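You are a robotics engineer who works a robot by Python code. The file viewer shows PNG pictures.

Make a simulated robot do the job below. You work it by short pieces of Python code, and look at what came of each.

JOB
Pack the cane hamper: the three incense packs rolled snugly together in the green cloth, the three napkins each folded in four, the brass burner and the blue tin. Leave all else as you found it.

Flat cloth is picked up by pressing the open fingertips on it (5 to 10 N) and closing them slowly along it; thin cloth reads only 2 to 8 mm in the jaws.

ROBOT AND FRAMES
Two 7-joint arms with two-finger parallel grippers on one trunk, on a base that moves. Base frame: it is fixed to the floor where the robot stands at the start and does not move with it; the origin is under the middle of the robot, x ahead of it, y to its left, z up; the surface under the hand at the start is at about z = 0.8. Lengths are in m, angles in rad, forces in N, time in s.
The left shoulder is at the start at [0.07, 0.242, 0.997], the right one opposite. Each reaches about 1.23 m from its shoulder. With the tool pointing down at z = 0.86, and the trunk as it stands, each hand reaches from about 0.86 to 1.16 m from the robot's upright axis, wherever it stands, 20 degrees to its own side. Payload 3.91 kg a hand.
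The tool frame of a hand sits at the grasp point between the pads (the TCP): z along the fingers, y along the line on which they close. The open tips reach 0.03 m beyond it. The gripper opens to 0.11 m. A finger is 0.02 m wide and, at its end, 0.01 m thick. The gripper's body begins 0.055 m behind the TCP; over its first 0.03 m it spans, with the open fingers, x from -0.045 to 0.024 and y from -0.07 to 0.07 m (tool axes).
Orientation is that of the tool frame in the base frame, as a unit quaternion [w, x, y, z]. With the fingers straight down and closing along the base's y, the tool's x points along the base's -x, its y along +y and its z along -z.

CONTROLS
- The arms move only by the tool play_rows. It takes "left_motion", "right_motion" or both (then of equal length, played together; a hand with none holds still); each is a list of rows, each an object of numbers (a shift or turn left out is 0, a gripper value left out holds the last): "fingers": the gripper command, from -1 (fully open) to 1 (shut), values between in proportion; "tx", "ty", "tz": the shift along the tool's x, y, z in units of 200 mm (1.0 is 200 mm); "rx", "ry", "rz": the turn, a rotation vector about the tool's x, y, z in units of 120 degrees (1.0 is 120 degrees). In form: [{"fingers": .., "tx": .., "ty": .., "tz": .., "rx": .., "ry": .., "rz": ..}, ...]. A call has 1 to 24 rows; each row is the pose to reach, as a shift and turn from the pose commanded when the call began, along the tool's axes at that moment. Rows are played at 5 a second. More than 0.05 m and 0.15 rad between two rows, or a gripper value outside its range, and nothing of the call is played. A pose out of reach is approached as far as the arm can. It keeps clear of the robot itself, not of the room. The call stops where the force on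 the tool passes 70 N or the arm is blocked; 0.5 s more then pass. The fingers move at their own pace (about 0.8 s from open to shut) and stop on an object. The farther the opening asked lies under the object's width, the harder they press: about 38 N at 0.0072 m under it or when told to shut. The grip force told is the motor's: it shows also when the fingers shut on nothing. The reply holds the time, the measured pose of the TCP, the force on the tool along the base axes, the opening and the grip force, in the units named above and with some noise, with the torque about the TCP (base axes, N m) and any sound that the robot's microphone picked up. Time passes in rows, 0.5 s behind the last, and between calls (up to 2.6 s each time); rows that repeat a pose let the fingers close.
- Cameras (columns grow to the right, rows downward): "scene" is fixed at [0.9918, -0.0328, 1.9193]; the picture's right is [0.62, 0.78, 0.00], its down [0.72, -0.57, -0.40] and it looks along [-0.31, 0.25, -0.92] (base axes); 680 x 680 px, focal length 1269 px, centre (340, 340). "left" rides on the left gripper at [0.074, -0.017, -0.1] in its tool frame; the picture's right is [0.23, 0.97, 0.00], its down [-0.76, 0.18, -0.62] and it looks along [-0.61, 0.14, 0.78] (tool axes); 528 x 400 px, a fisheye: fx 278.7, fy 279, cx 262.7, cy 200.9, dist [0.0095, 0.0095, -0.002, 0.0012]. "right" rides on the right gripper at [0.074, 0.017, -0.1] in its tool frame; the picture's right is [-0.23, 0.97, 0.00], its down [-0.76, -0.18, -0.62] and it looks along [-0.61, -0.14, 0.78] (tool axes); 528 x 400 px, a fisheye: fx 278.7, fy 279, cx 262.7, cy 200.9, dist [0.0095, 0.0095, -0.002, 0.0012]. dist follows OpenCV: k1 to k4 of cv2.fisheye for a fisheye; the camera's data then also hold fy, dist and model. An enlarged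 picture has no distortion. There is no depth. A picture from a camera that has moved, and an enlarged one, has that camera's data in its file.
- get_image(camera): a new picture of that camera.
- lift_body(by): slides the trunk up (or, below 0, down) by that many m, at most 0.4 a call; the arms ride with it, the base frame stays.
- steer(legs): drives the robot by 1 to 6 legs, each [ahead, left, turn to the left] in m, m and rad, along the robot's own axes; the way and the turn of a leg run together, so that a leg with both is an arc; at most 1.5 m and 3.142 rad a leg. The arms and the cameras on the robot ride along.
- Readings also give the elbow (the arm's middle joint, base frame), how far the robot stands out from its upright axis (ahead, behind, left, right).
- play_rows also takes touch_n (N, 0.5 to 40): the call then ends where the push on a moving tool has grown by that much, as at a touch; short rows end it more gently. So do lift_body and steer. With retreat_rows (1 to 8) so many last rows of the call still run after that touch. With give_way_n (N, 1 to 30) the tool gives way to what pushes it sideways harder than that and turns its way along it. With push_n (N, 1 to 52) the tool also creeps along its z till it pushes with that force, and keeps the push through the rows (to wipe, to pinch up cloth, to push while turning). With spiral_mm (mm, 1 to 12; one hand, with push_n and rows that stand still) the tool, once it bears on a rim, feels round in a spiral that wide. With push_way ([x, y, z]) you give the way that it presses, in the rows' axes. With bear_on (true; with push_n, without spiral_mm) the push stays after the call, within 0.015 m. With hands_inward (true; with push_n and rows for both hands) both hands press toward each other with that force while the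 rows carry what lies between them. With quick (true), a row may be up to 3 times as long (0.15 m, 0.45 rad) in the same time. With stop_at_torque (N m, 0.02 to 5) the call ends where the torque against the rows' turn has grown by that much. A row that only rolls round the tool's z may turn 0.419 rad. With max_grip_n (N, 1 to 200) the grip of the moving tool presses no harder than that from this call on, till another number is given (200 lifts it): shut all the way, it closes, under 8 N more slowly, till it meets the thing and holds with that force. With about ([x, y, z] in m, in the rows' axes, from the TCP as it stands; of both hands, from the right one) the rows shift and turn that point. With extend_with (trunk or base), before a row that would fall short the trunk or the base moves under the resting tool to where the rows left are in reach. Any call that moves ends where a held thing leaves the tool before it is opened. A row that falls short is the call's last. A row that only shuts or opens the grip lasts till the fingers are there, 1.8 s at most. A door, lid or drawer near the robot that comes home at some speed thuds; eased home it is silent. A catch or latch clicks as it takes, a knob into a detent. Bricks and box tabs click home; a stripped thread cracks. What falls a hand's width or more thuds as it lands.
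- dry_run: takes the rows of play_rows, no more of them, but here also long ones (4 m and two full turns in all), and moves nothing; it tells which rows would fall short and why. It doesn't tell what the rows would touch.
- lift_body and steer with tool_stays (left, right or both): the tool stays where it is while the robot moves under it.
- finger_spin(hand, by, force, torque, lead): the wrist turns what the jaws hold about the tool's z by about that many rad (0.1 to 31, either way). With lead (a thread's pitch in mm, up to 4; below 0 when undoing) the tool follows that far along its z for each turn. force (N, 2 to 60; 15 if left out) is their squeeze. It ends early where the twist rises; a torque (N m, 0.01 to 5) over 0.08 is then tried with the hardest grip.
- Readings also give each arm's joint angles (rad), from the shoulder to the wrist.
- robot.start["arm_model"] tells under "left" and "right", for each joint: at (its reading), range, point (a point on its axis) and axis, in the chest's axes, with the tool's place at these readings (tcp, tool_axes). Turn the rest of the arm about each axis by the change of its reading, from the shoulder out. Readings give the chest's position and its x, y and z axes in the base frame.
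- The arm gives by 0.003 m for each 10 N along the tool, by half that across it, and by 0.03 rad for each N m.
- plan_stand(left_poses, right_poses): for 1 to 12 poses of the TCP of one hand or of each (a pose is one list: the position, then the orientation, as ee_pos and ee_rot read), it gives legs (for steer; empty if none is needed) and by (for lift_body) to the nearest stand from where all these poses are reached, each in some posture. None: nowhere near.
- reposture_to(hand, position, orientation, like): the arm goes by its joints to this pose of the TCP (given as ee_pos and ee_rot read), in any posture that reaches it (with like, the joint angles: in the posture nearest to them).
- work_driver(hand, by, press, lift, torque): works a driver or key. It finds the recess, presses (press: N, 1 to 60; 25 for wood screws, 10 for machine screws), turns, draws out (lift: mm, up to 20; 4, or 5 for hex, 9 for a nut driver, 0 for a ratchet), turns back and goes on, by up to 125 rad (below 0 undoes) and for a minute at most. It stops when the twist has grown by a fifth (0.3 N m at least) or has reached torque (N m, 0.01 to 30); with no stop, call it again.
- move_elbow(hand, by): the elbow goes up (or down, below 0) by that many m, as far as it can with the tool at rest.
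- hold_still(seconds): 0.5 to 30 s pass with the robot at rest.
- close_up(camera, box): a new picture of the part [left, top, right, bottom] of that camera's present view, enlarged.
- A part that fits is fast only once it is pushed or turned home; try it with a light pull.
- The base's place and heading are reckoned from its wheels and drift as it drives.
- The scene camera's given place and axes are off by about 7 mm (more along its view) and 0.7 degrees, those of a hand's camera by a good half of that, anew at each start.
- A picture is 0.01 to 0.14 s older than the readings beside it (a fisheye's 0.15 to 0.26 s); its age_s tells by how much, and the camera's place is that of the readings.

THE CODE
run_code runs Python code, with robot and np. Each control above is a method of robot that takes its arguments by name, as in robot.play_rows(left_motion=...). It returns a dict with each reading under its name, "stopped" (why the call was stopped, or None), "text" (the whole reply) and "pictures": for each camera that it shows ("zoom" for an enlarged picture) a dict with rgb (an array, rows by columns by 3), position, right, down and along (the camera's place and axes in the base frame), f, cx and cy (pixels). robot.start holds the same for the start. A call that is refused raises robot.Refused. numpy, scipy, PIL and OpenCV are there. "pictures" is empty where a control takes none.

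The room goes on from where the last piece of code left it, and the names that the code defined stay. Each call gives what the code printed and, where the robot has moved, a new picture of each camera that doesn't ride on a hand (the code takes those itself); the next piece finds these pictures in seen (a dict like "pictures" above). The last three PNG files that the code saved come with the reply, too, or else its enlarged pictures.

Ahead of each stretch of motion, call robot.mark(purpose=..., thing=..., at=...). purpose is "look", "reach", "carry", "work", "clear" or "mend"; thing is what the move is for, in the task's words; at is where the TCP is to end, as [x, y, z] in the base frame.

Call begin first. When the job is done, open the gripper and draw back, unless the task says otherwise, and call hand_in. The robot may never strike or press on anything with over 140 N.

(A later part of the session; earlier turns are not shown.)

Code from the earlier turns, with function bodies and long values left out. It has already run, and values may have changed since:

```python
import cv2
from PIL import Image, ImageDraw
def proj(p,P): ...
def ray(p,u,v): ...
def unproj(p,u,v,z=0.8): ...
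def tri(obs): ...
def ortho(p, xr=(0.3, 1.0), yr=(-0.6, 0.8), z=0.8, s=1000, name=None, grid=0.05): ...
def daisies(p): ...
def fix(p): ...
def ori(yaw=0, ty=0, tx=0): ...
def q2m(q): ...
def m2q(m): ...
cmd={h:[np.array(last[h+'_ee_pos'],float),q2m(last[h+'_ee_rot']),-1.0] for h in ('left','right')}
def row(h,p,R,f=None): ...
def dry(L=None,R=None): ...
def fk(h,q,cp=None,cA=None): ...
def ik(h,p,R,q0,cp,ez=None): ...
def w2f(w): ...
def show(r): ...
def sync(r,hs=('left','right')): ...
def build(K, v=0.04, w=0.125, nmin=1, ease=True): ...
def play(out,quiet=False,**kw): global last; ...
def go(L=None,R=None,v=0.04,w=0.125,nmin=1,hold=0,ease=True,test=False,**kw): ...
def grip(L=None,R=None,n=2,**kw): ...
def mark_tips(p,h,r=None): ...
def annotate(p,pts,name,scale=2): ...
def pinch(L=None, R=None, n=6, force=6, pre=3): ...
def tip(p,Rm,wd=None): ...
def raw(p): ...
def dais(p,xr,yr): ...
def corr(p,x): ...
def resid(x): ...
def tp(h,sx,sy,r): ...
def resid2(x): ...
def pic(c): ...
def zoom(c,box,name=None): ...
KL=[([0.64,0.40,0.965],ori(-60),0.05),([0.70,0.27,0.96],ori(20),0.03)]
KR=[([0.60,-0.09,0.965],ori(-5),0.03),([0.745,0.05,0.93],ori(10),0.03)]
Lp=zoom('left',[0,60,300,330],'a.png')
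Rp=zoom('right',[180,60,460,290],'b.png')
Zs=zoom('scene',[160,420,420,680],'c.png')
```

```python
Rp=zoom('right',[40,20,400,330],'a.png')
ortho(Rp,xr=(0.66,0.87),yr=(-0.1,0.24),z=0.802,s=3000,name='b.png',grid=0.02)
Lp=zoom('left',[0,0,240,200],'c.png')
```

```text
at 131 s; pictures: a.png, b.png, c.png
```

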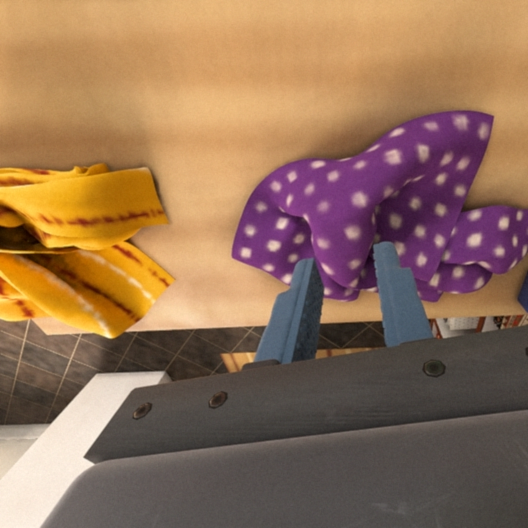

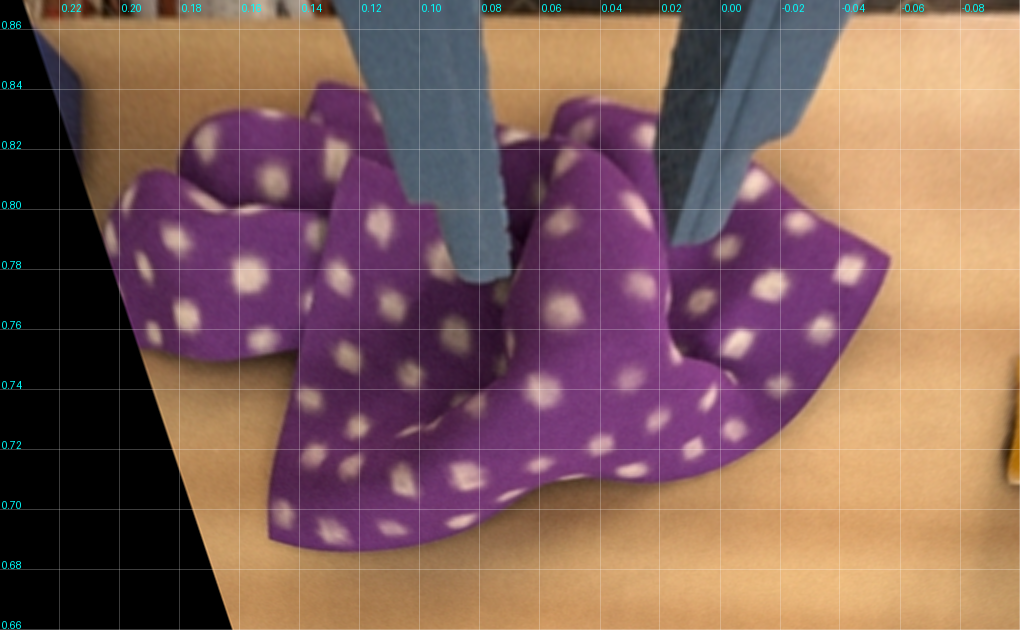

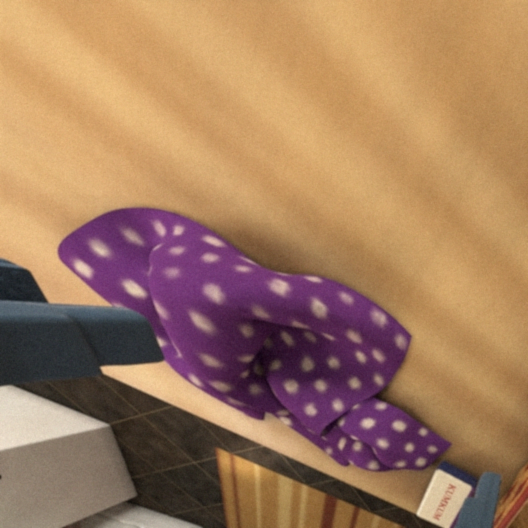

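```python
c5=np.array([0.690,0.1515,0]);d5=np.array([0.61,-0.79,0]);c6=np.array([0.784,-0.057,0]);d6=np.array([-0.26,0.965,0])
pl=c5+0.021*d5;pr=c6+0.021*d6
robot.mark(purpose='reach',thing='purple napkin corners',at=[pl[0],pl[1],0.832])
r=go([(pl+[0,0.03,0.92],ori(34),0.028),(pl+[0,0,0.865],ori(38)),(pl+[0,0,0.8345],None)],[(pr+[0,0.01,0.91],ori(15),0.028),(pr+[0,0,0.865],None),(pr+[0,0,0.8345],None)],v=[0.035,0.03,0.012])
La=zoom('left',[150,60,380,290],'a.png');Ra=zoom('right',[150,60,380,290],'b.png')
robot.mark(purpose='work',thing='purple napkin',at=[0.70,0.13,0.87])
r=pinch(0.009*d5,0.009*d6,n=5)
r=go([(cmd['left'][0]+[-0.005,0,0.04],ori(38))],[(cmd['right'][0]+[-0.005,0,0.04],ori(15))],v=0.02);sync(r)
Lp=zoom('left',[130,40,400,300]);Rp=zoom('right',[130,40,400,300])
def side(ps,name): Image.fromarray(np.hstack([cv2.resize(p['rgb'],(528,528)) for p in ps])).save(name)
side([La,Ra],'a.png');side([Lp,Rp],'b.png')
import os; os.remove('c.png')
```

```text
t=133.6 stop=None
 l p=[0.7022 0.1349 0.8351] F=[ 0.2  0.2 -0.1] w=0.0302 g=0.2 err=[-0.6 -0.   0.6] a=0.2 q=[ 1.23  0.67 -1.79  1.77  1.19 -1.21  1.86]
 r p=[ 0.778  -0.037   0.8336] F=[-0.1 -0.4  0.2] w=0.0297 g=0.1 err=[-0.5 -0.3 -0.9] a=0.3 q=[ 1.32  0.44 -1.88  1.52 -1.8   1.16 -2.23]
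t=135.6 stop=None
 l p=[0.7081 0.1277 0.8318] F=[-0.8  0.6  4.9] w=0.002 g=37.6 err=[-0.2 -0.1 -2.7] a=0.3 q=[ 1.23  0.65 -1.79  1.74  1.19 -1.21  1.86]
 r p=[ 0.7762 -0.0285  0.8316] F=[ 0.4 -1.9  6.7] w=0.0015 g=37.8 err=[ 0.  -0.4 -2.9] a=0.3 q=[ 1.32  0.43 -1.88  1.52 -1.8   1.15 -2.23]
t=136.8 stop=None
 l p=[0.703  0.1281 0.8698] F=[0.2 0.  0. ] w=0.002 g=38.0 err=[-0.1  0.4 -2. ] a=0.2 q=[ 1.26  0.68 -1.76  1.8   1.22 -1.25  1.87]
 r p=[ 0.7708 -0.028   0.8695] F=[ 0.  -0.1 -0.1] w=0.0015 g=38.5 err=[-0.4  0.5 -2.1] a=0.3 q=[ 1.35  0.45 -1.86  1.58 -1.79  1.19 -2.2 ]
at 137 s; pictures: scene, a.png, b.png
```

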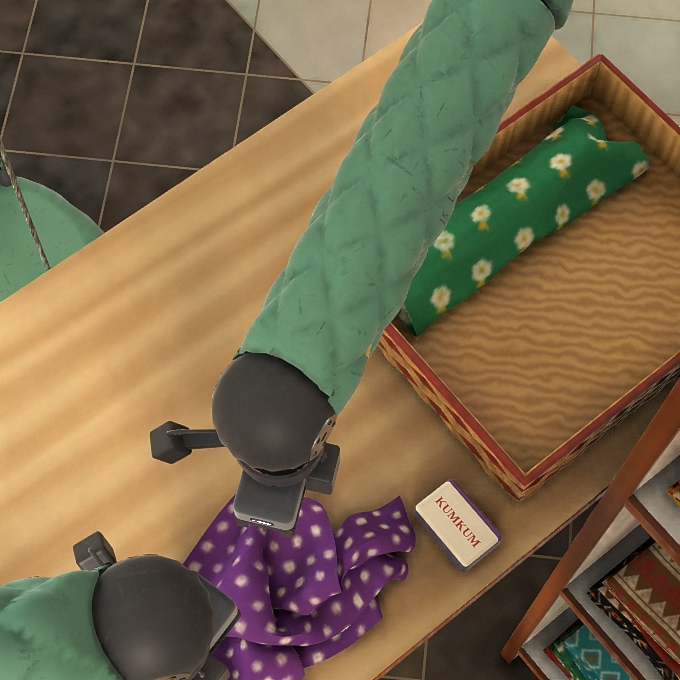

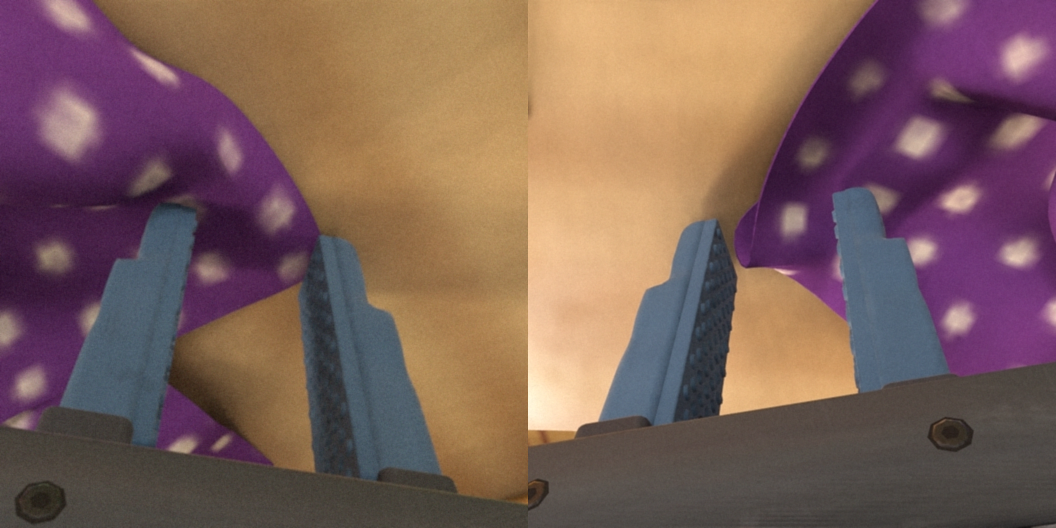

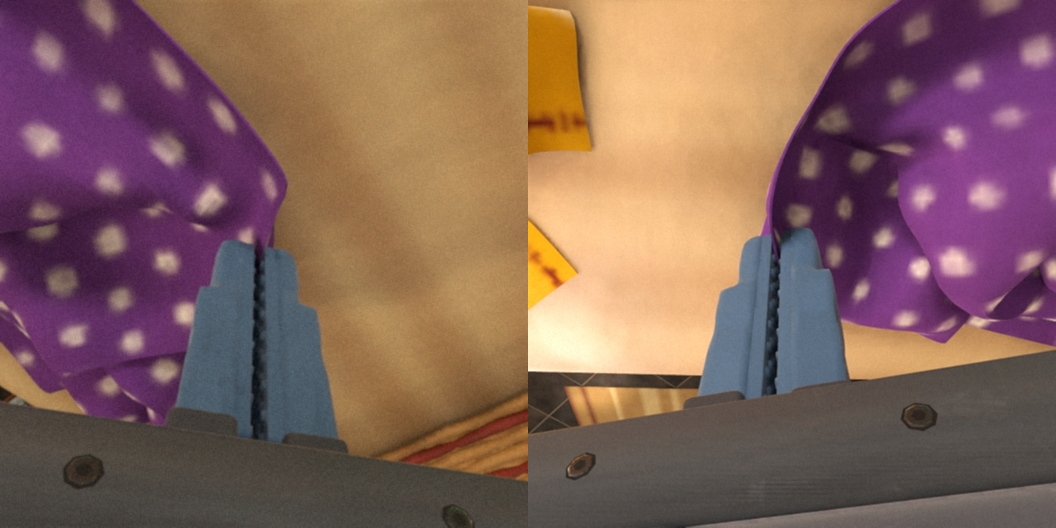

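```python
def pair(c,th,sep,oL=-45,oR=-135):
    u=np.array([np.cos(np.radians(th)),np.sin(np.radians(th)),0]);c=np.array(c,float)
    return (c+u*sep/2,ori(th+oL)),(c-u*sep/2,ori(th+oR))
ks=[pair([0.715,0.06,0.98],103,0.195,-62,-113),pair([0.66,0.09,1.09],70,0.21),pair([0.605,0.14,1.15],30,0.215),pair([0.59,0.17,1.15],0,0.218)]
KL=[k[0] for k in ks];KR=[k[1] for k in ks]
go(KL,KR,test=True)
robot.mark(purpose='work',thing='purple napkin',at=list(KL[-1][0]))
r=go(KL,KR,v=0.035)
Lp=pic('left');Rp=pic('right')
Image.fromarray(np.hstack([Lp['rgb'],Rp['rgb']])).save('a.png')
Zs=zoom('scene',[0,130,420,550],'b.png')
```

```text
22 rows: every row is in reach
t=141.7 stop=None
 l p=[0.6985 0.1688 1.1492] F=[-2.3  0.4 -0.7] w=0.002 g=37.8 err=[-0.5 -1.2 -0.8] a=0.6 q=[ 1.58  0.82 -1.64  2.01  1.55 -1.52  0.41]
 r p=[0.4796 0.1714 1.1481] F=[ 3.  -0.2 -0.3] w=0.0015 g=37.8 err=[-1.4  1.4 -1.9] a=0.7 q=[ 1.54  0.2  -1.61  2.13 -1.63  1.56  1.16]
at 143 s; pictures: scene, a.png, b.png
```

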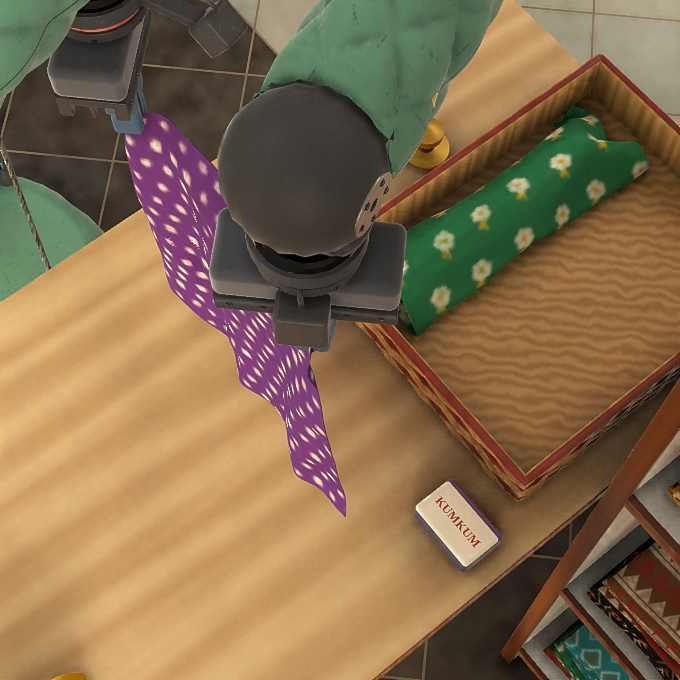

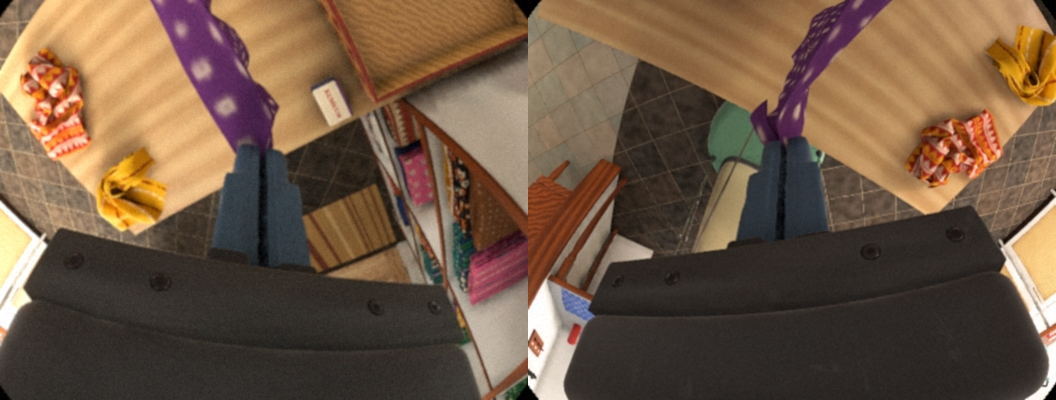

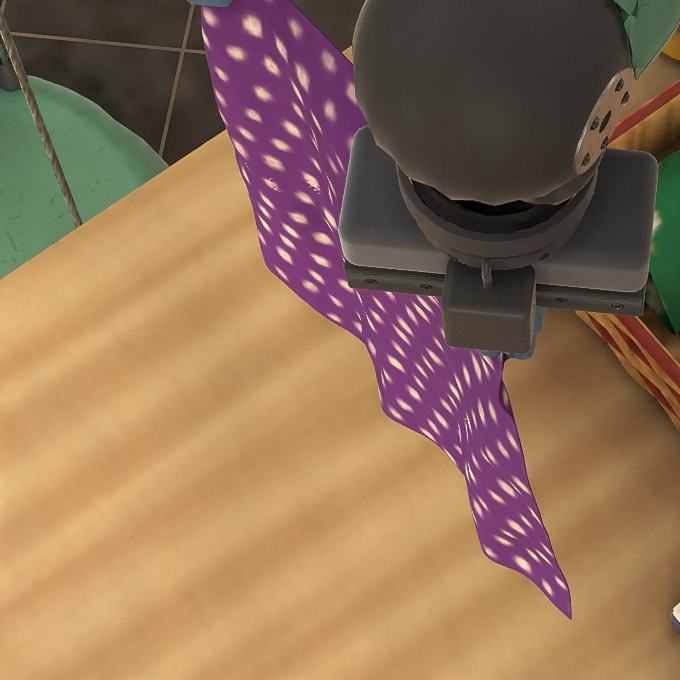

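```python
def planeview(p,o,eu,ev,ur,vr,s=2500,name=None,grid=0.02):
    W=int((ur[1]-ur[0])*s);H=int((vr[1]-vr[0])*s)
    U=ur[0]+(np.arange(W)+.5)/s;V=vr[1]-(np.arange(H)+.5)/s
    P=np.array(o)+U[None,:,None]*np.array(eu)+V[:,None,None]*np.array(ev)
    uv=proj(p,P).astype(np.float32);im=cv2.remap(np.ascontiguousarray(p['rgb']),uv[...,0],uv[...,1],cv2.INTER_CUBIC)
    I=Image.fromarray(im);D=ImageDraw.Draw(I,'RGBA')
    for u in np.arange(np.ceil(ur[0]/grid)*grid,ur[1],grid): D.line([((u-ur[0])*s,0),((u-ur[0])*s,H)],fill=(255,255,255,60));D.text(((u-ur[0])*s+2,2),f'{u:.2f}',fill=(0,255,255,255))
    for v in np.arange(np.ceil(vr[0]/grid)*grid,vr[1],grid): D.line([(0,(vr[1]-v)*s),(W,(vr[1]-v)*s)],fill=(255,255,255,60));D.text((2,(vr[1]-v)*s-11),f'{v:.2f}',fill=(0,255,255,255))
    if name: I.save(name)
Zs=zoom('scene',[40,90,480,530])
planeview(Zs,[0,0.17,0],[1,0,0],[0,0,1],(0.42,0.80),(0.78,1.16),s=2000,name='a.png')
Z1=zoom('scene',[110,95,330,315],'b.png')
Lp=zoom('left',[130,0,400,200]);Rp=zoom('right',[160,0,430,200]);side([Lp,Rp],'c.png')
```

```text
at 144 s; pictures: a.png, b.png, c.png
```

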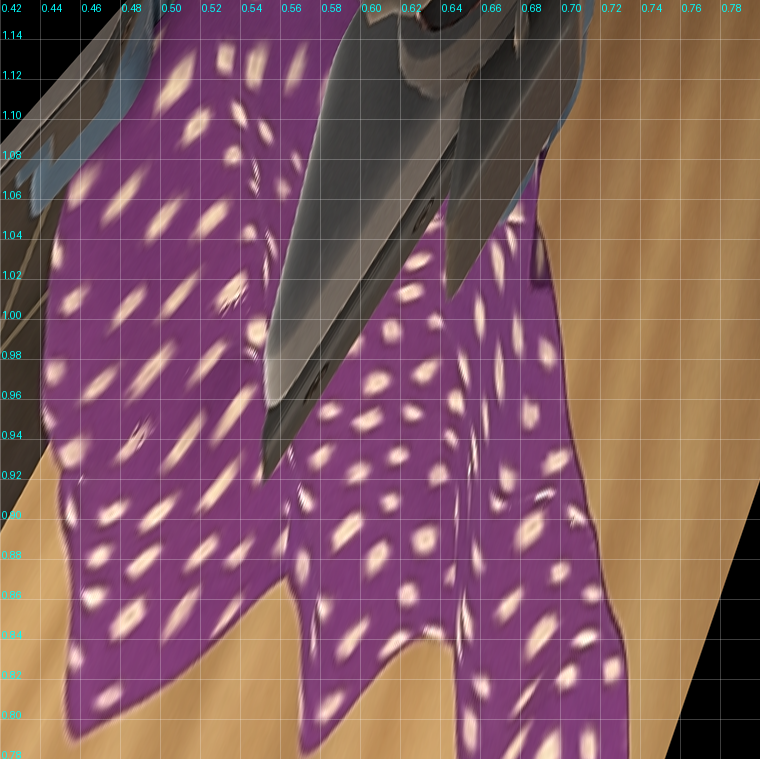

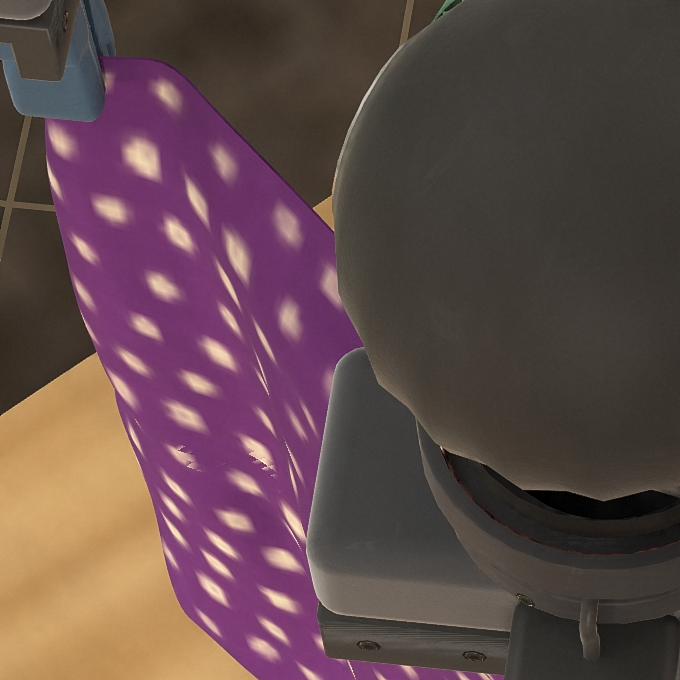

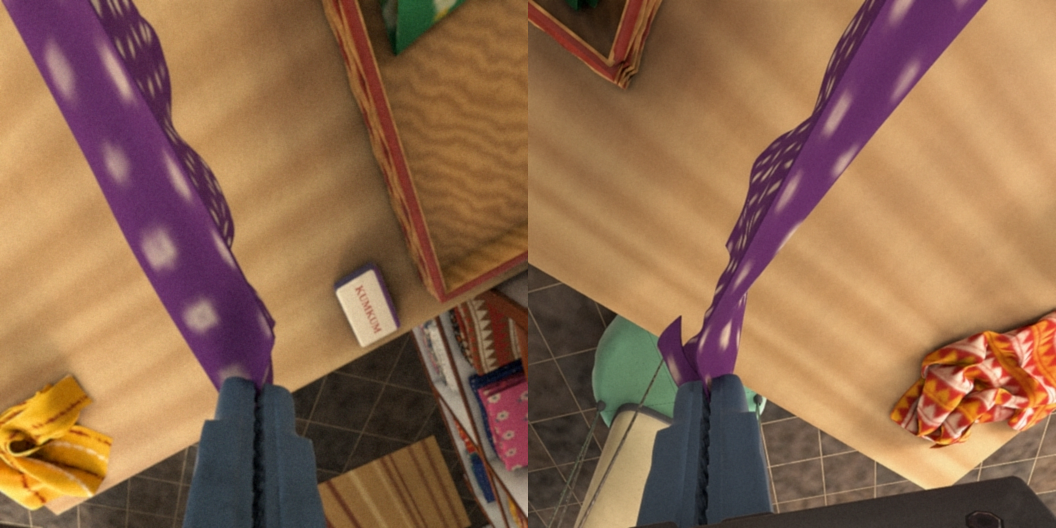

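```python
S=pic('scene');print(unproj(S,346,516,0.86),unproj(S,167,292,0.86))
ks=[pair([0.59,0.225,1.115],0,0.214),pair([0.59,0.215,1.08],0,0.214),pair([0.59,0.14,1.015],0,0.214),pair([0.59,0.04,0.955],0,0.214)]
KL=[k[0] for k in ks];KR=[k[1] for k in ks]
robot.mark(purpose='work',thing='purple napkin',at=list(KL[-1][0]))
r=go(KL,KR,v=0.022)
Zs=zoom('scene',[20,210,440,630],'b.png');Lp=pic('left');Rp=pic('right')
ortho(Zs,xr=(0.40,0.80),yr=(-0.05,0.30),z=0.802,s=2200,name='a.png',grid=0.02)
Image.fromarray(np.hstack([Lp['rgb'],Rp['rgb']])).save('c.png')
```

```text
[0.7526 0.1546 0.86  ] [0.4876 0.156  0.86  ]
t=148.0 stop=None
 l p=[0.6972 0.0391 0.9554] F=[0.  0.1 0.1] w=0.002 g=38.2 err=[ 0.2 -0.9  0.4] a=0.5 q=[ 1.36  0.56 -1.74  1.85  1.31 -1.35  0.55]
 r p=[0.4823 0.0404 0.9537] F=[0.5 0.  0.1] w=0.0015 g=38.0 err=[-0.7  0.4 -1.3] a=0.3 q=[ 1.36  0.44 -1.88  2.2  -1.97  1.38  1.05]
at 148 s; pictures: scene, b.png, a.png, c.png
```

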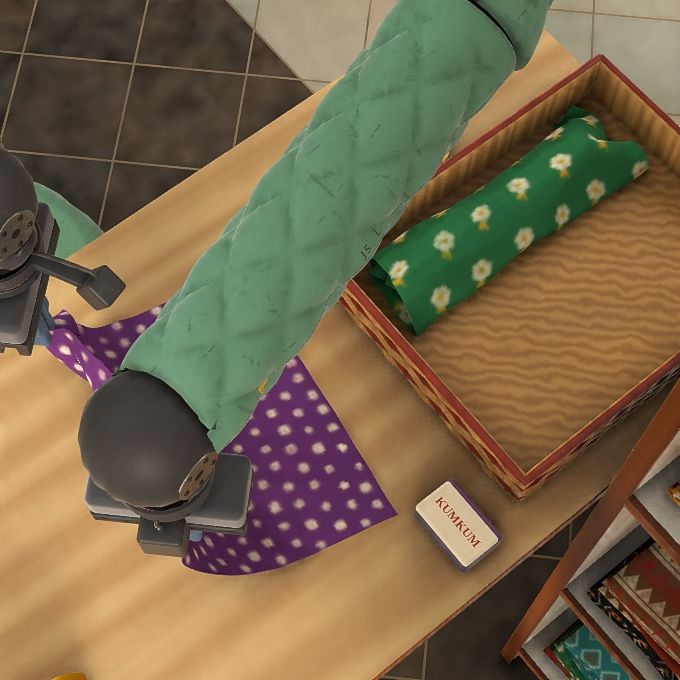

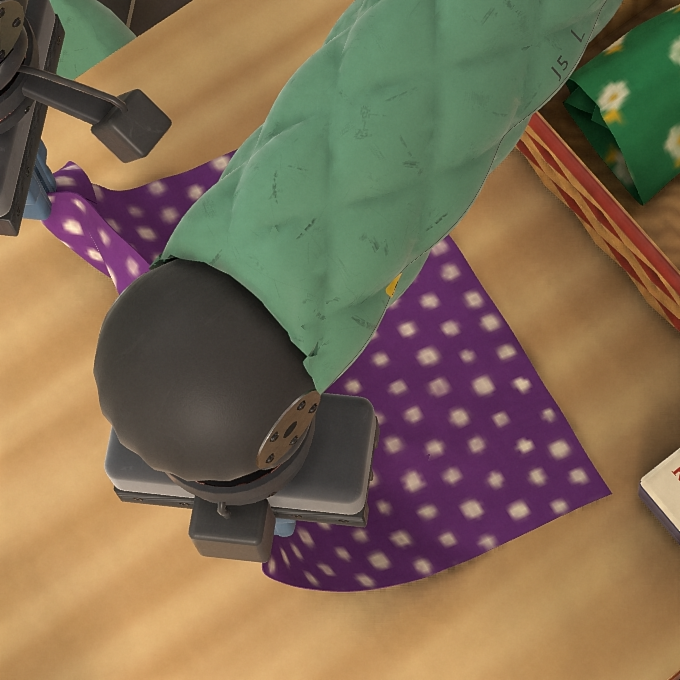

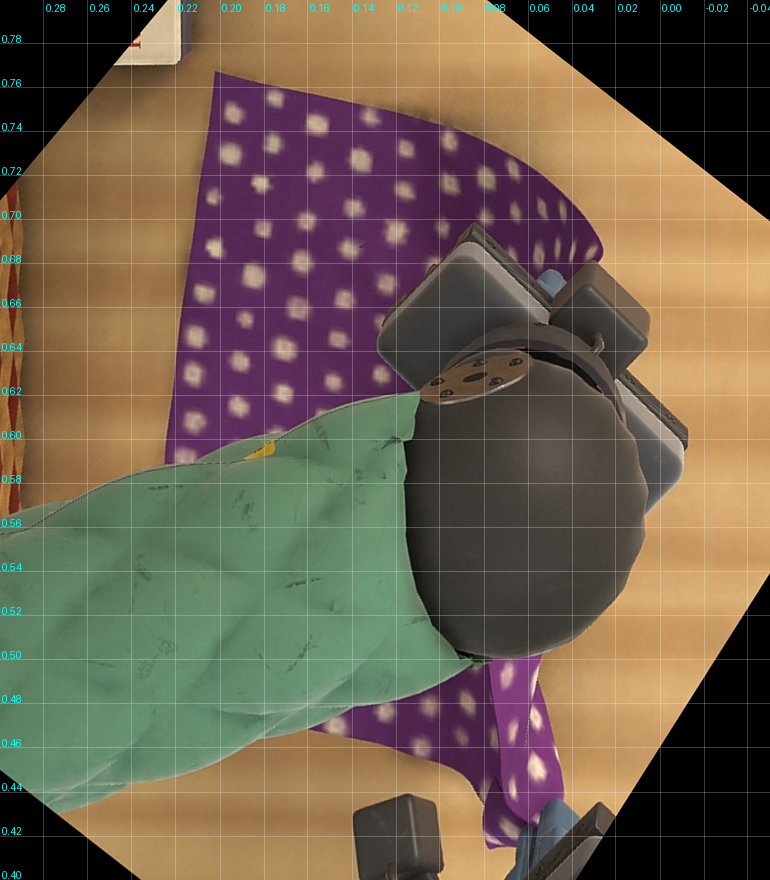

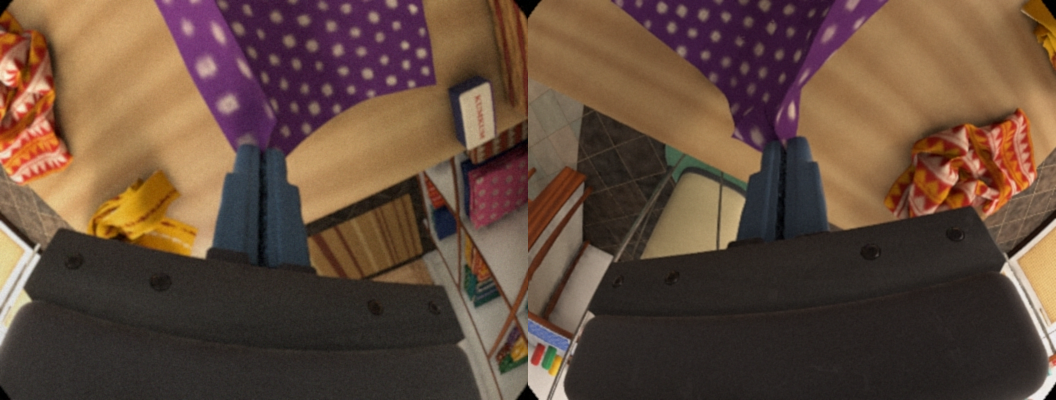

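```python
Rp=zoom('right',[60,0,400,200],'a.png');Lp=zoom('left',[130,0,470,200])
ortho(Rp,xr=(0.40,0.80),yr=(-0.05,0.30),z=0.802,s=1500,name='r.png',grid=0.02)
ortho(Lp,xr=(0.40,0.80),yr=(-0.05,0.30),z=0.802,s=1500,name='l.png',grid=0.02)
Image.fromarray(np.hstack([np.array(Image.open('l.png')),np.array(Image.open('r.png'))])).save('b.png')
os.remove('l.png');os.remove('r.png')
Z1=zoom('scene',[20,290,140,410],'c.png')
```

```text
at 148 s; pictures: a.png, b.png, c.png
```

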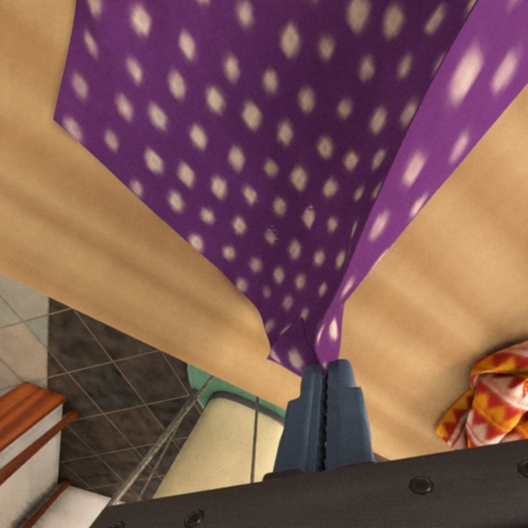

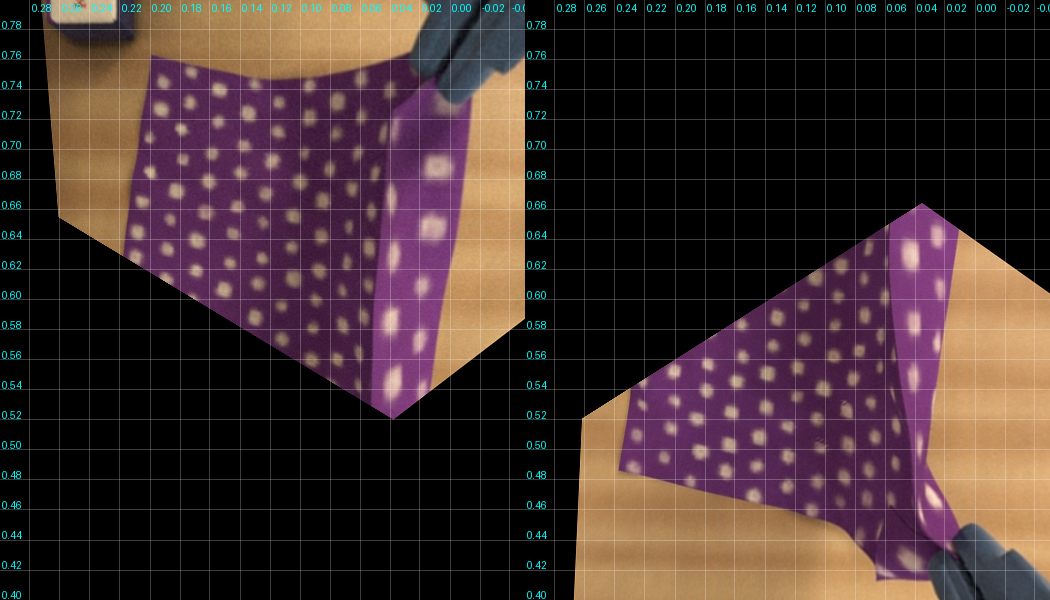

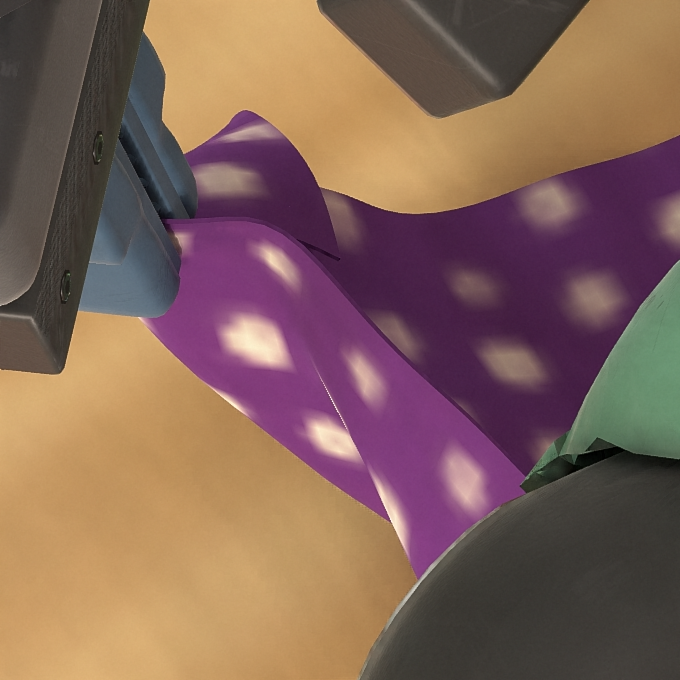

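```python
R1=zoom('right',[205,95,305,195],'a.png')
print(tri([(Z1,245,112),(Rp,270,358)]),tri([(Z1,338,258),(Rp,303,318)]))
L1=zoom('left',[215,85,315,185],'b.png')
```

```text
(array([0.4594, 0.069 , 0.8888]), [0.00011174641005925766, 0.00011174641005929401]) (array([0.4964, 0.0652, 0.9044]), [1.5397435810816168e-05, 1.539743581078501e-05])
at 148 s; pictures: a.png, b.png
```

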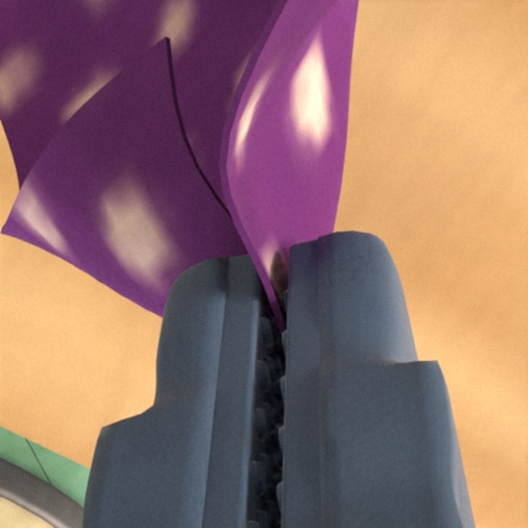

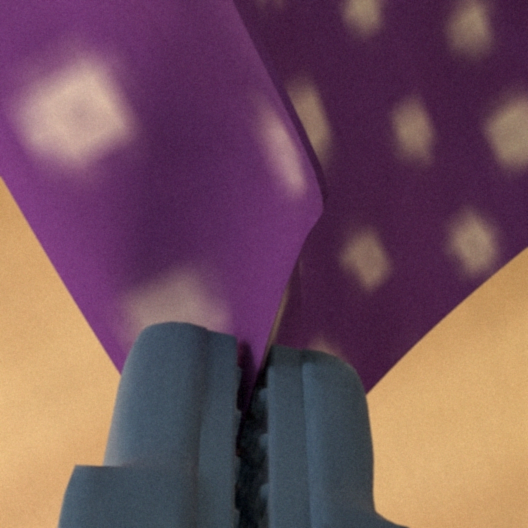

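```python
robot.mark(purpose='mend',thing='purple napkin',at=[0.69,-0.035,0.842])
ks=[pair([0.585,-0.005,0.895],0,0.21),pair([0.58,-0.038,0.842],0,0.21)]
r=go([k[0] for k in ks],[k[1] for k in ks],v=0.025,quiet=True)
r=grip(0.028,0.028,n=2,quiet=True)
robot.mark(purpose='reach',thing='purple napkin corners',at=[0.745,0.185,0.832])
KL=[([0.688,-0.03,0.875],None),([0.72,0.09,0.895],ori(-42)),([0.745,0.182,0.875],ori(-38))]
KR=[([0.475,-0.03,0.875],None),([0.485,0.11,0.895],ori(-130)),([0.497,0.213,0.875],ori(-127))]
r=go(KL,KR,v=0.035)
Lp=zoom('left',[100,20,430,300]);Rp=zoom('right',[100,20,430,300])
def ortho2(ps,boxes,name,z=0.802,s=3500,grid=0.01):
    ims=[]
    for p,(xr,yr) in zip(ps,boxes):
        ortho(p,xr,yr,z,s,name='_t.png',grid=grid);ims.append(np.array(Image.open('_t.png')))
    os.remove('_t.png');H=min(i.shape[0] for i in ims)
    Image.fromarray(np.hstack([i[:H] for i in ims])).save(name)
ortho2([Lp,Rp],[((0.67,0.81),(0.11,0.25)),((0.44,0.58),(0.14,0.28))],'a.png')
```

```text
t=155.3 stop=None
 l p=[0.7444 0.1827 0.8745] F=[ 0.4  0.  -0.1] w=0.028 g=0.0 err=[-0.6  0.7 -0.5] a=0.3 q=[ 1.29  0.72 -1.78  1.73  1.27 -1.23  0.42]
 r p=[0.4963 0.2145 0.8727] F=[ 0.1 -0.2  0.1] w=0.0275 g=0.1 err=[-0.7  1.5 -2.3] a=0.4 q=[ 1.26  0.1  -1.89  1.84 -1.99  1.34  0.92]
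at 155 s; pictures: scene, a.png
```

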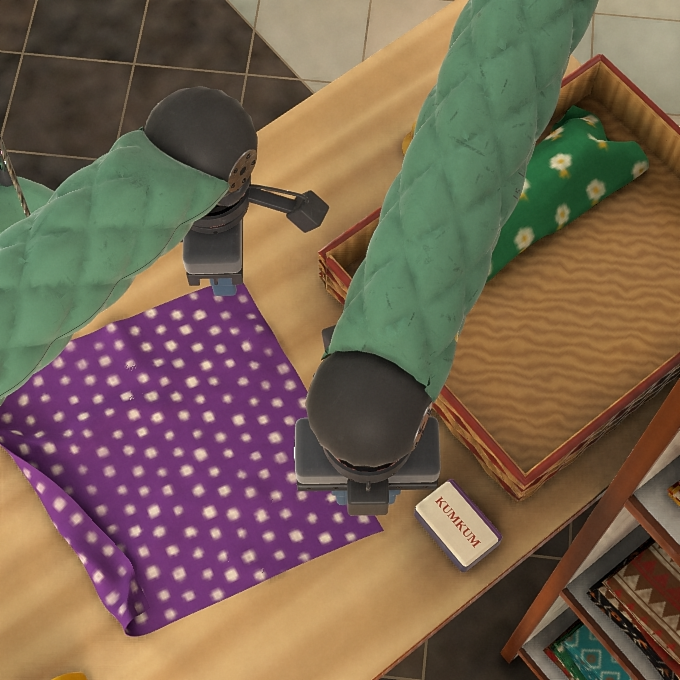

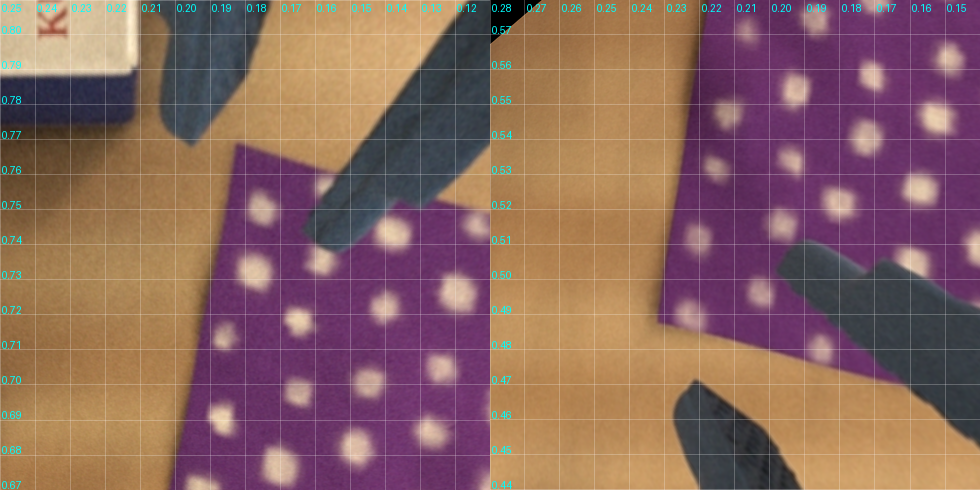

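```python
def yaw_for(d,near):
    # yaw (deg) that puts the closing line along d, nearest to 'near'
    a=np.degrees(np.arctan2(d[1],d[0]))-90
    return a+180*np.round((near-a)/180)
def corner_pinch(cl=None,dl=None,yl=None,cr=None,dr=None,yr=None,inset=0.020,wd=0.028,slide=0.010,pre_z=0.86):
    K={};sh={}
    for h,c,d,y in (('L',cl,dl,yl),('R',cr,dr,yr)):
        if c is None: continue
        d=np.array([d[0],d[1],0.]);d/=np.linalg.norm(d);p=np.array([c[0],c[1],0.])+inset*d
        Rm=ori(yaw_for(d,y));K[h]=[(p+[0,0,pre_z],Rm,wd),(p+[0,0,0.8345],None)];sh[h]=slide*d
    go(**K,v=[0.025,0.012],quiet=True)
    return pinch(sh.get('L'),sh.get('R'),n=5)
r=corner_pinch((0.769,0.1825),(-0.845,-0.536),-50,(0.4875,0.232),(0.54,-0.84),-140)
robot.mark(purpose='work',thing='purple napkin',at=[0.725,0.19,1.14])
ks=[pair([0.623,0.18,0.87],-10,0.243),pair([0.61,0.15,1.0],-5,0.246),pair([0.60,0.19,1.14],0,0.25)]
r=go([k[0] for k in ks],[k[1] for k in ks],v=[0.02,0.035,0.035])
Zs=zoom('scene',[20,70,480,530],'b.png');Lp=zoom('left',[130,0,400,200]);Rp=zoom('right',[160,0,430,200]);side([Lp,Rp],'c.png')
```

```text
t=158.9 stop=None
 l p=[0.7439 0.1671 0.8318] F=[ 1.6 -0.1  5.4] w=0.0015 g=37.7 err=[ 0.2  0.7 -2.7] a=0.2 q=[ 1.26  0.67 -1.81  1.67  1.25 -1.17  0.09]
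 r p=[0.5034 0.2079 0.8311] F=[-0.6  1.5  6.7] w=0.002 g=37.9 err=[-0.3  1.1 -3.4] a=0.2 q=[ 1.17  0.12 -1.87  1.79 -2.06  1.34  1.22]
t=162.5 stop=None
 l p=[0.7247 0.1893 1.1381] F=[ 0.8  0.2 -0.5] w=0.0015 g=38.1 err=[-0.3 -0.7 -1.9] a=0.5 q=[ 1.56  0.83 -1.64  1.95  1.53 -1.51  0.33]
 r p=[0.4737 0.1915 1.1384] F=[ 0.2 -0.2 -0.2] w=0.002 g=38.0 err=[-1.3  1.5 -1.6] a=0.4 q=[ 1.49  0.16 -1.6   2.1  -1.67  1.58  1.16]
at 164 s; pictures: scene, b.png, c.png
```

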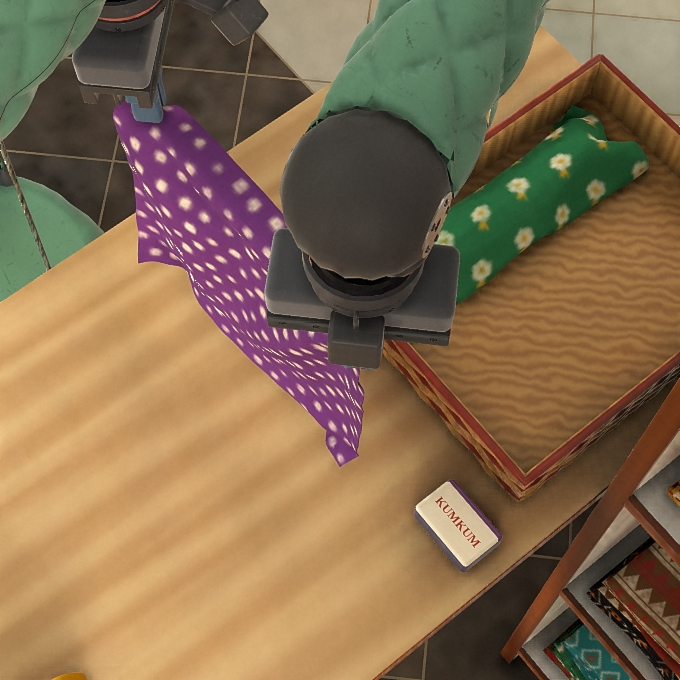

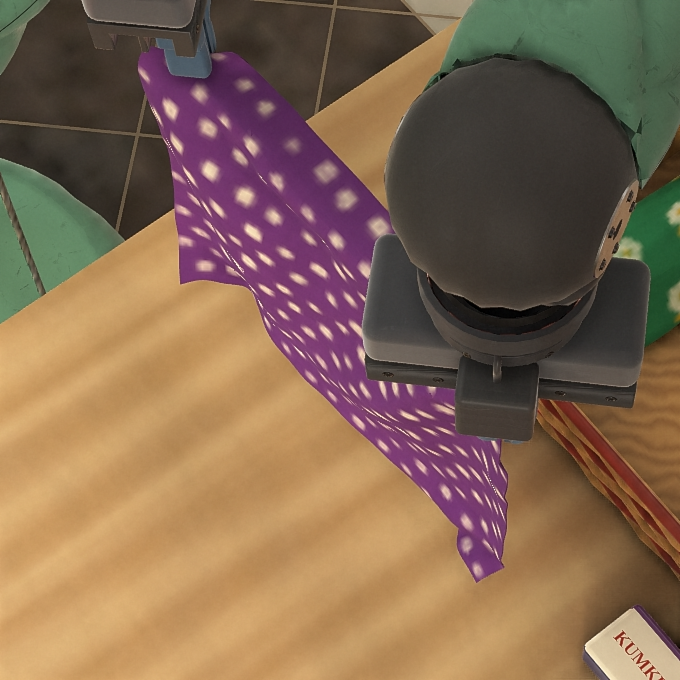

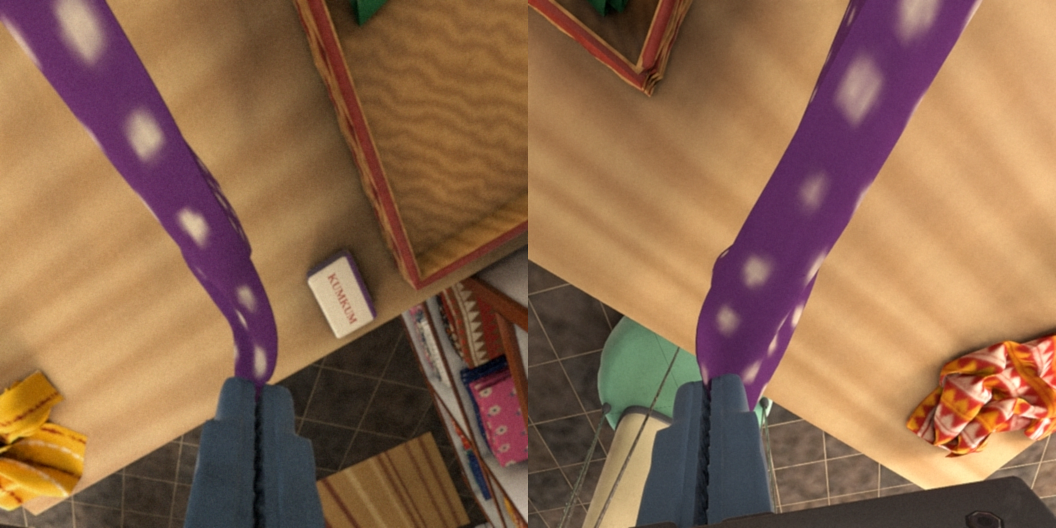

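```python
Z1=zoom('scene',[280,370,395,485],'a.png')
```

```text
at 165 s; pictures: a.png
```

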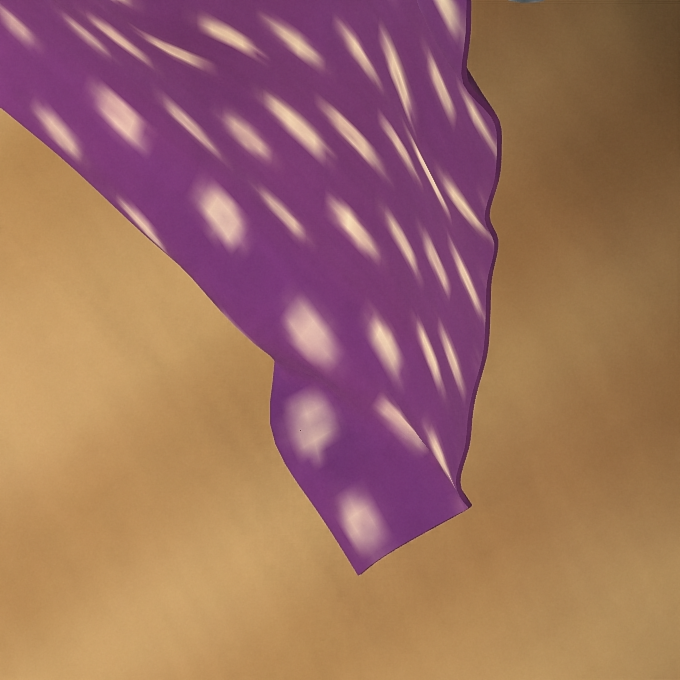

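```python
ks=[pair([0.60,0.245,1.12],0,0.253),pair([0.60,0.215,1.085],0,0.253),pair([0.60,0.125,1.02],0,0.253),pair([0.60,0.03,0.96],0,0.253)]
robot.mark(purpose='work',thing='purple napkin',at=list(ks[-1][0][0]))
r=go([k[0] for k in ks],[k[1] for k in ks],v=0.022)
Zs=zoom('scene',[20,210,440,630],'b.png');Rp=zoom('right',[60,0,400,200]);Lp=zoom('left',[130,0,470,200])
ortho2([Lp,Rp],[((0.40,0.80),(-0.02,0.30))]*2,'a.png',s=1700,grid=0.02)
```

```text
t=169.0 stop=None
 l p=[0.7253 0.0287 0.9572] F=[0.3 0.5 0.3] w=0.0015 g=38.0 err=[-1.2 -1.3 -2.8] a=0.5 q=[ 1.37  0.53 -1.74  1.78  1.34 -1.35  0.5 ]
 r p=[0.4724 0.0298 0.9588] F=[ 0.8 -0.1 -0.1] w=0.002 g=37.8 err=[-1.1 -0.2 -1.2] a=0.4 q=[ 1.34  0.46 -1.86  2.23 -1.99  1.41  1.05]
at 171 s; pictures: scene, b.png, a.png
```

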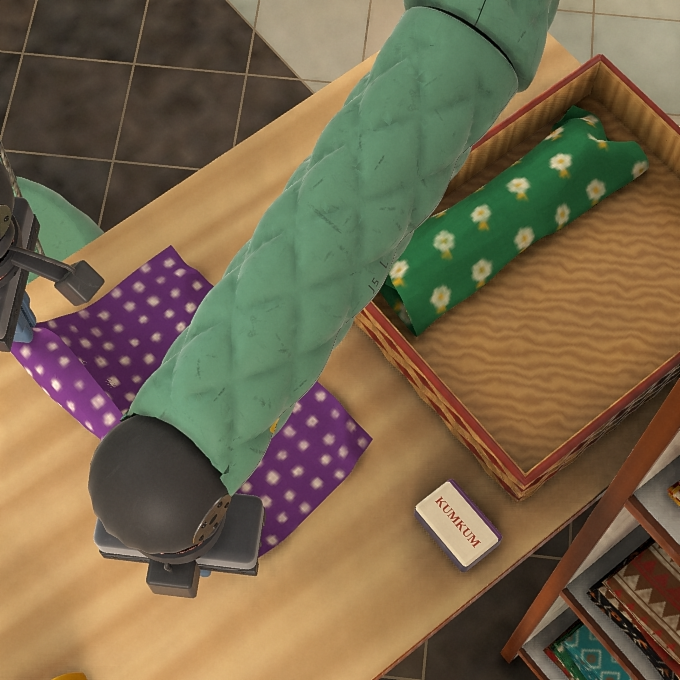

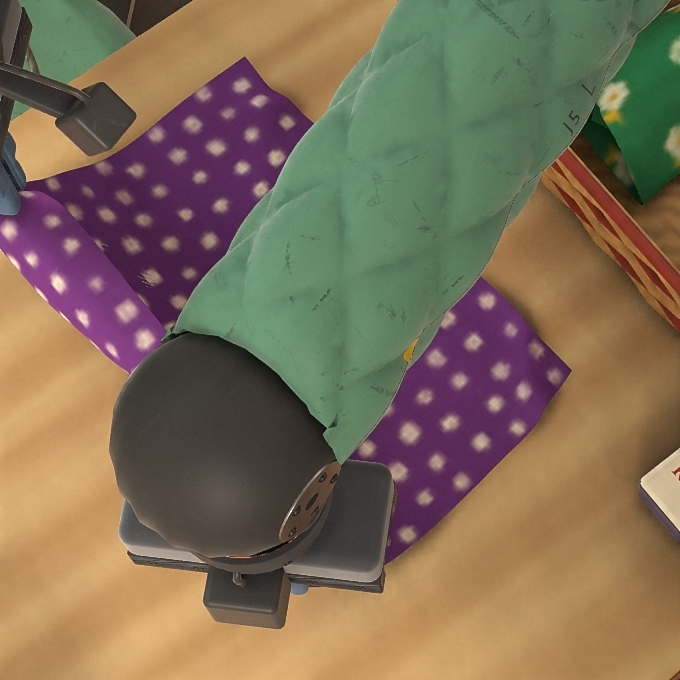

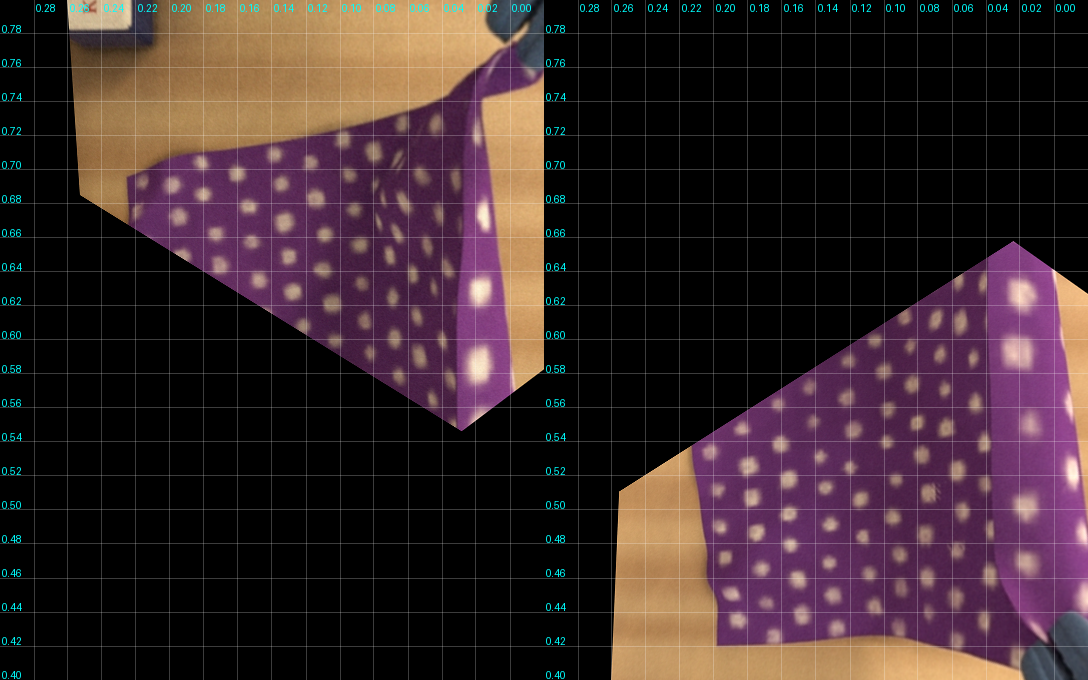

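```python
S=pic('scene');cf=unproj(S,372,439,.802);cn=unproj(S,171,246,.802);print(cf,cn)
def fold_back(cf,cn,Lh,sep,over=0.008):
    cf=np.array([cf[0],cf[1],0]);cn=np.array([cn[0],cn[1],0]);m=(cf+cn)/2
    u=(cf-cn)/np.linalg.norm(cf-cn);th=np.degrees(np.arctan2(u[1],u[0]));n=np.array([-u[1],u[0],0])
    F=m-n*Lh/2; rr=Lh/2-0.015; Z=np.array([0,0,1.])
    ks=[pair(F+n*rr*np.sin(a)*k+Z*(0.832+rr*np.cos(a)*k),th,sep) for a,k in ((0.0,0.98),(0.5,0.98),(0.95,0.99))]
    ks+=[pair(F+n*(rr+over)+Z*0.857,th,sep),pair(F+n*rr+Z*0.839,th,sep)]
    return ks
ks=fold_back((0.696,0.225),(0.420,0.198),0.286,0.251)
print([k[0][0] for k in ks],[k[1][0] for k in ks])
robot.mark(purpose='work',thing='purple napkin',at=list(ks[-1][0][0]))
r=go([k[0] for k in ks],[k[1] for k in ks],v=[0.025,0.025,0.025,0.02,0.01])
Zs=zoom('scene',[20,200,420,600],'b.png');Rp=zoom('right',[100,0,430,280]);Lp=zoom('left',[100,0,430,280]);side([Lp,Rp],'c.png')
ortho(Zs,xr=(0.38,0.78),yr=(0.0,0.30),z=0.804,s=2200,name='a.png',grid=0.02)
```

```text
[0.6978 0.2285 0.802 ] [0.4219 0.1981 0.802 ]
[array([0.6968, 0.0814, 0.9574]), array([0.691 , 0.1413, 0.9421]), array([0.6868, 0.184 , 0.9057]), array([0.6836, 0.2168, 0.857 ]), array([0.6844, 0.2088, 0.839 ])] [array([0.447 , 0.057 , 0.9574]), array([0.4412, 0.1168, 0.9421]), array([0.437 , 0.1595, 0.9057]), array([0.4338, 0.1923, 0.857 ]), array([0.4346, 0.1844, 0.839 ])]
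t=177.6 stop=None
 l p=[0.6828 0.2084 0.8376] F=[ 0.1 -0.2  0.4] w=0.0015 g=38.1 err=[-1.6 -0.4 -1.4] a=0.3 q=[ 1.24  0.8  -1.81  1.83  1.19 -1.19  0.45]
 r p=[0.4347 0.1835 0.8376] F=[0.  0.  1.1] w=0.0018 g=37.9 err=[ 0.1 -0.9 -1.4] a=0.3 q=[ 1.18  0.14 -1.93  1.94 -2.11  1.36  1.05]
at 178 s; pictures: scene, b.png, c.png, a.png
```

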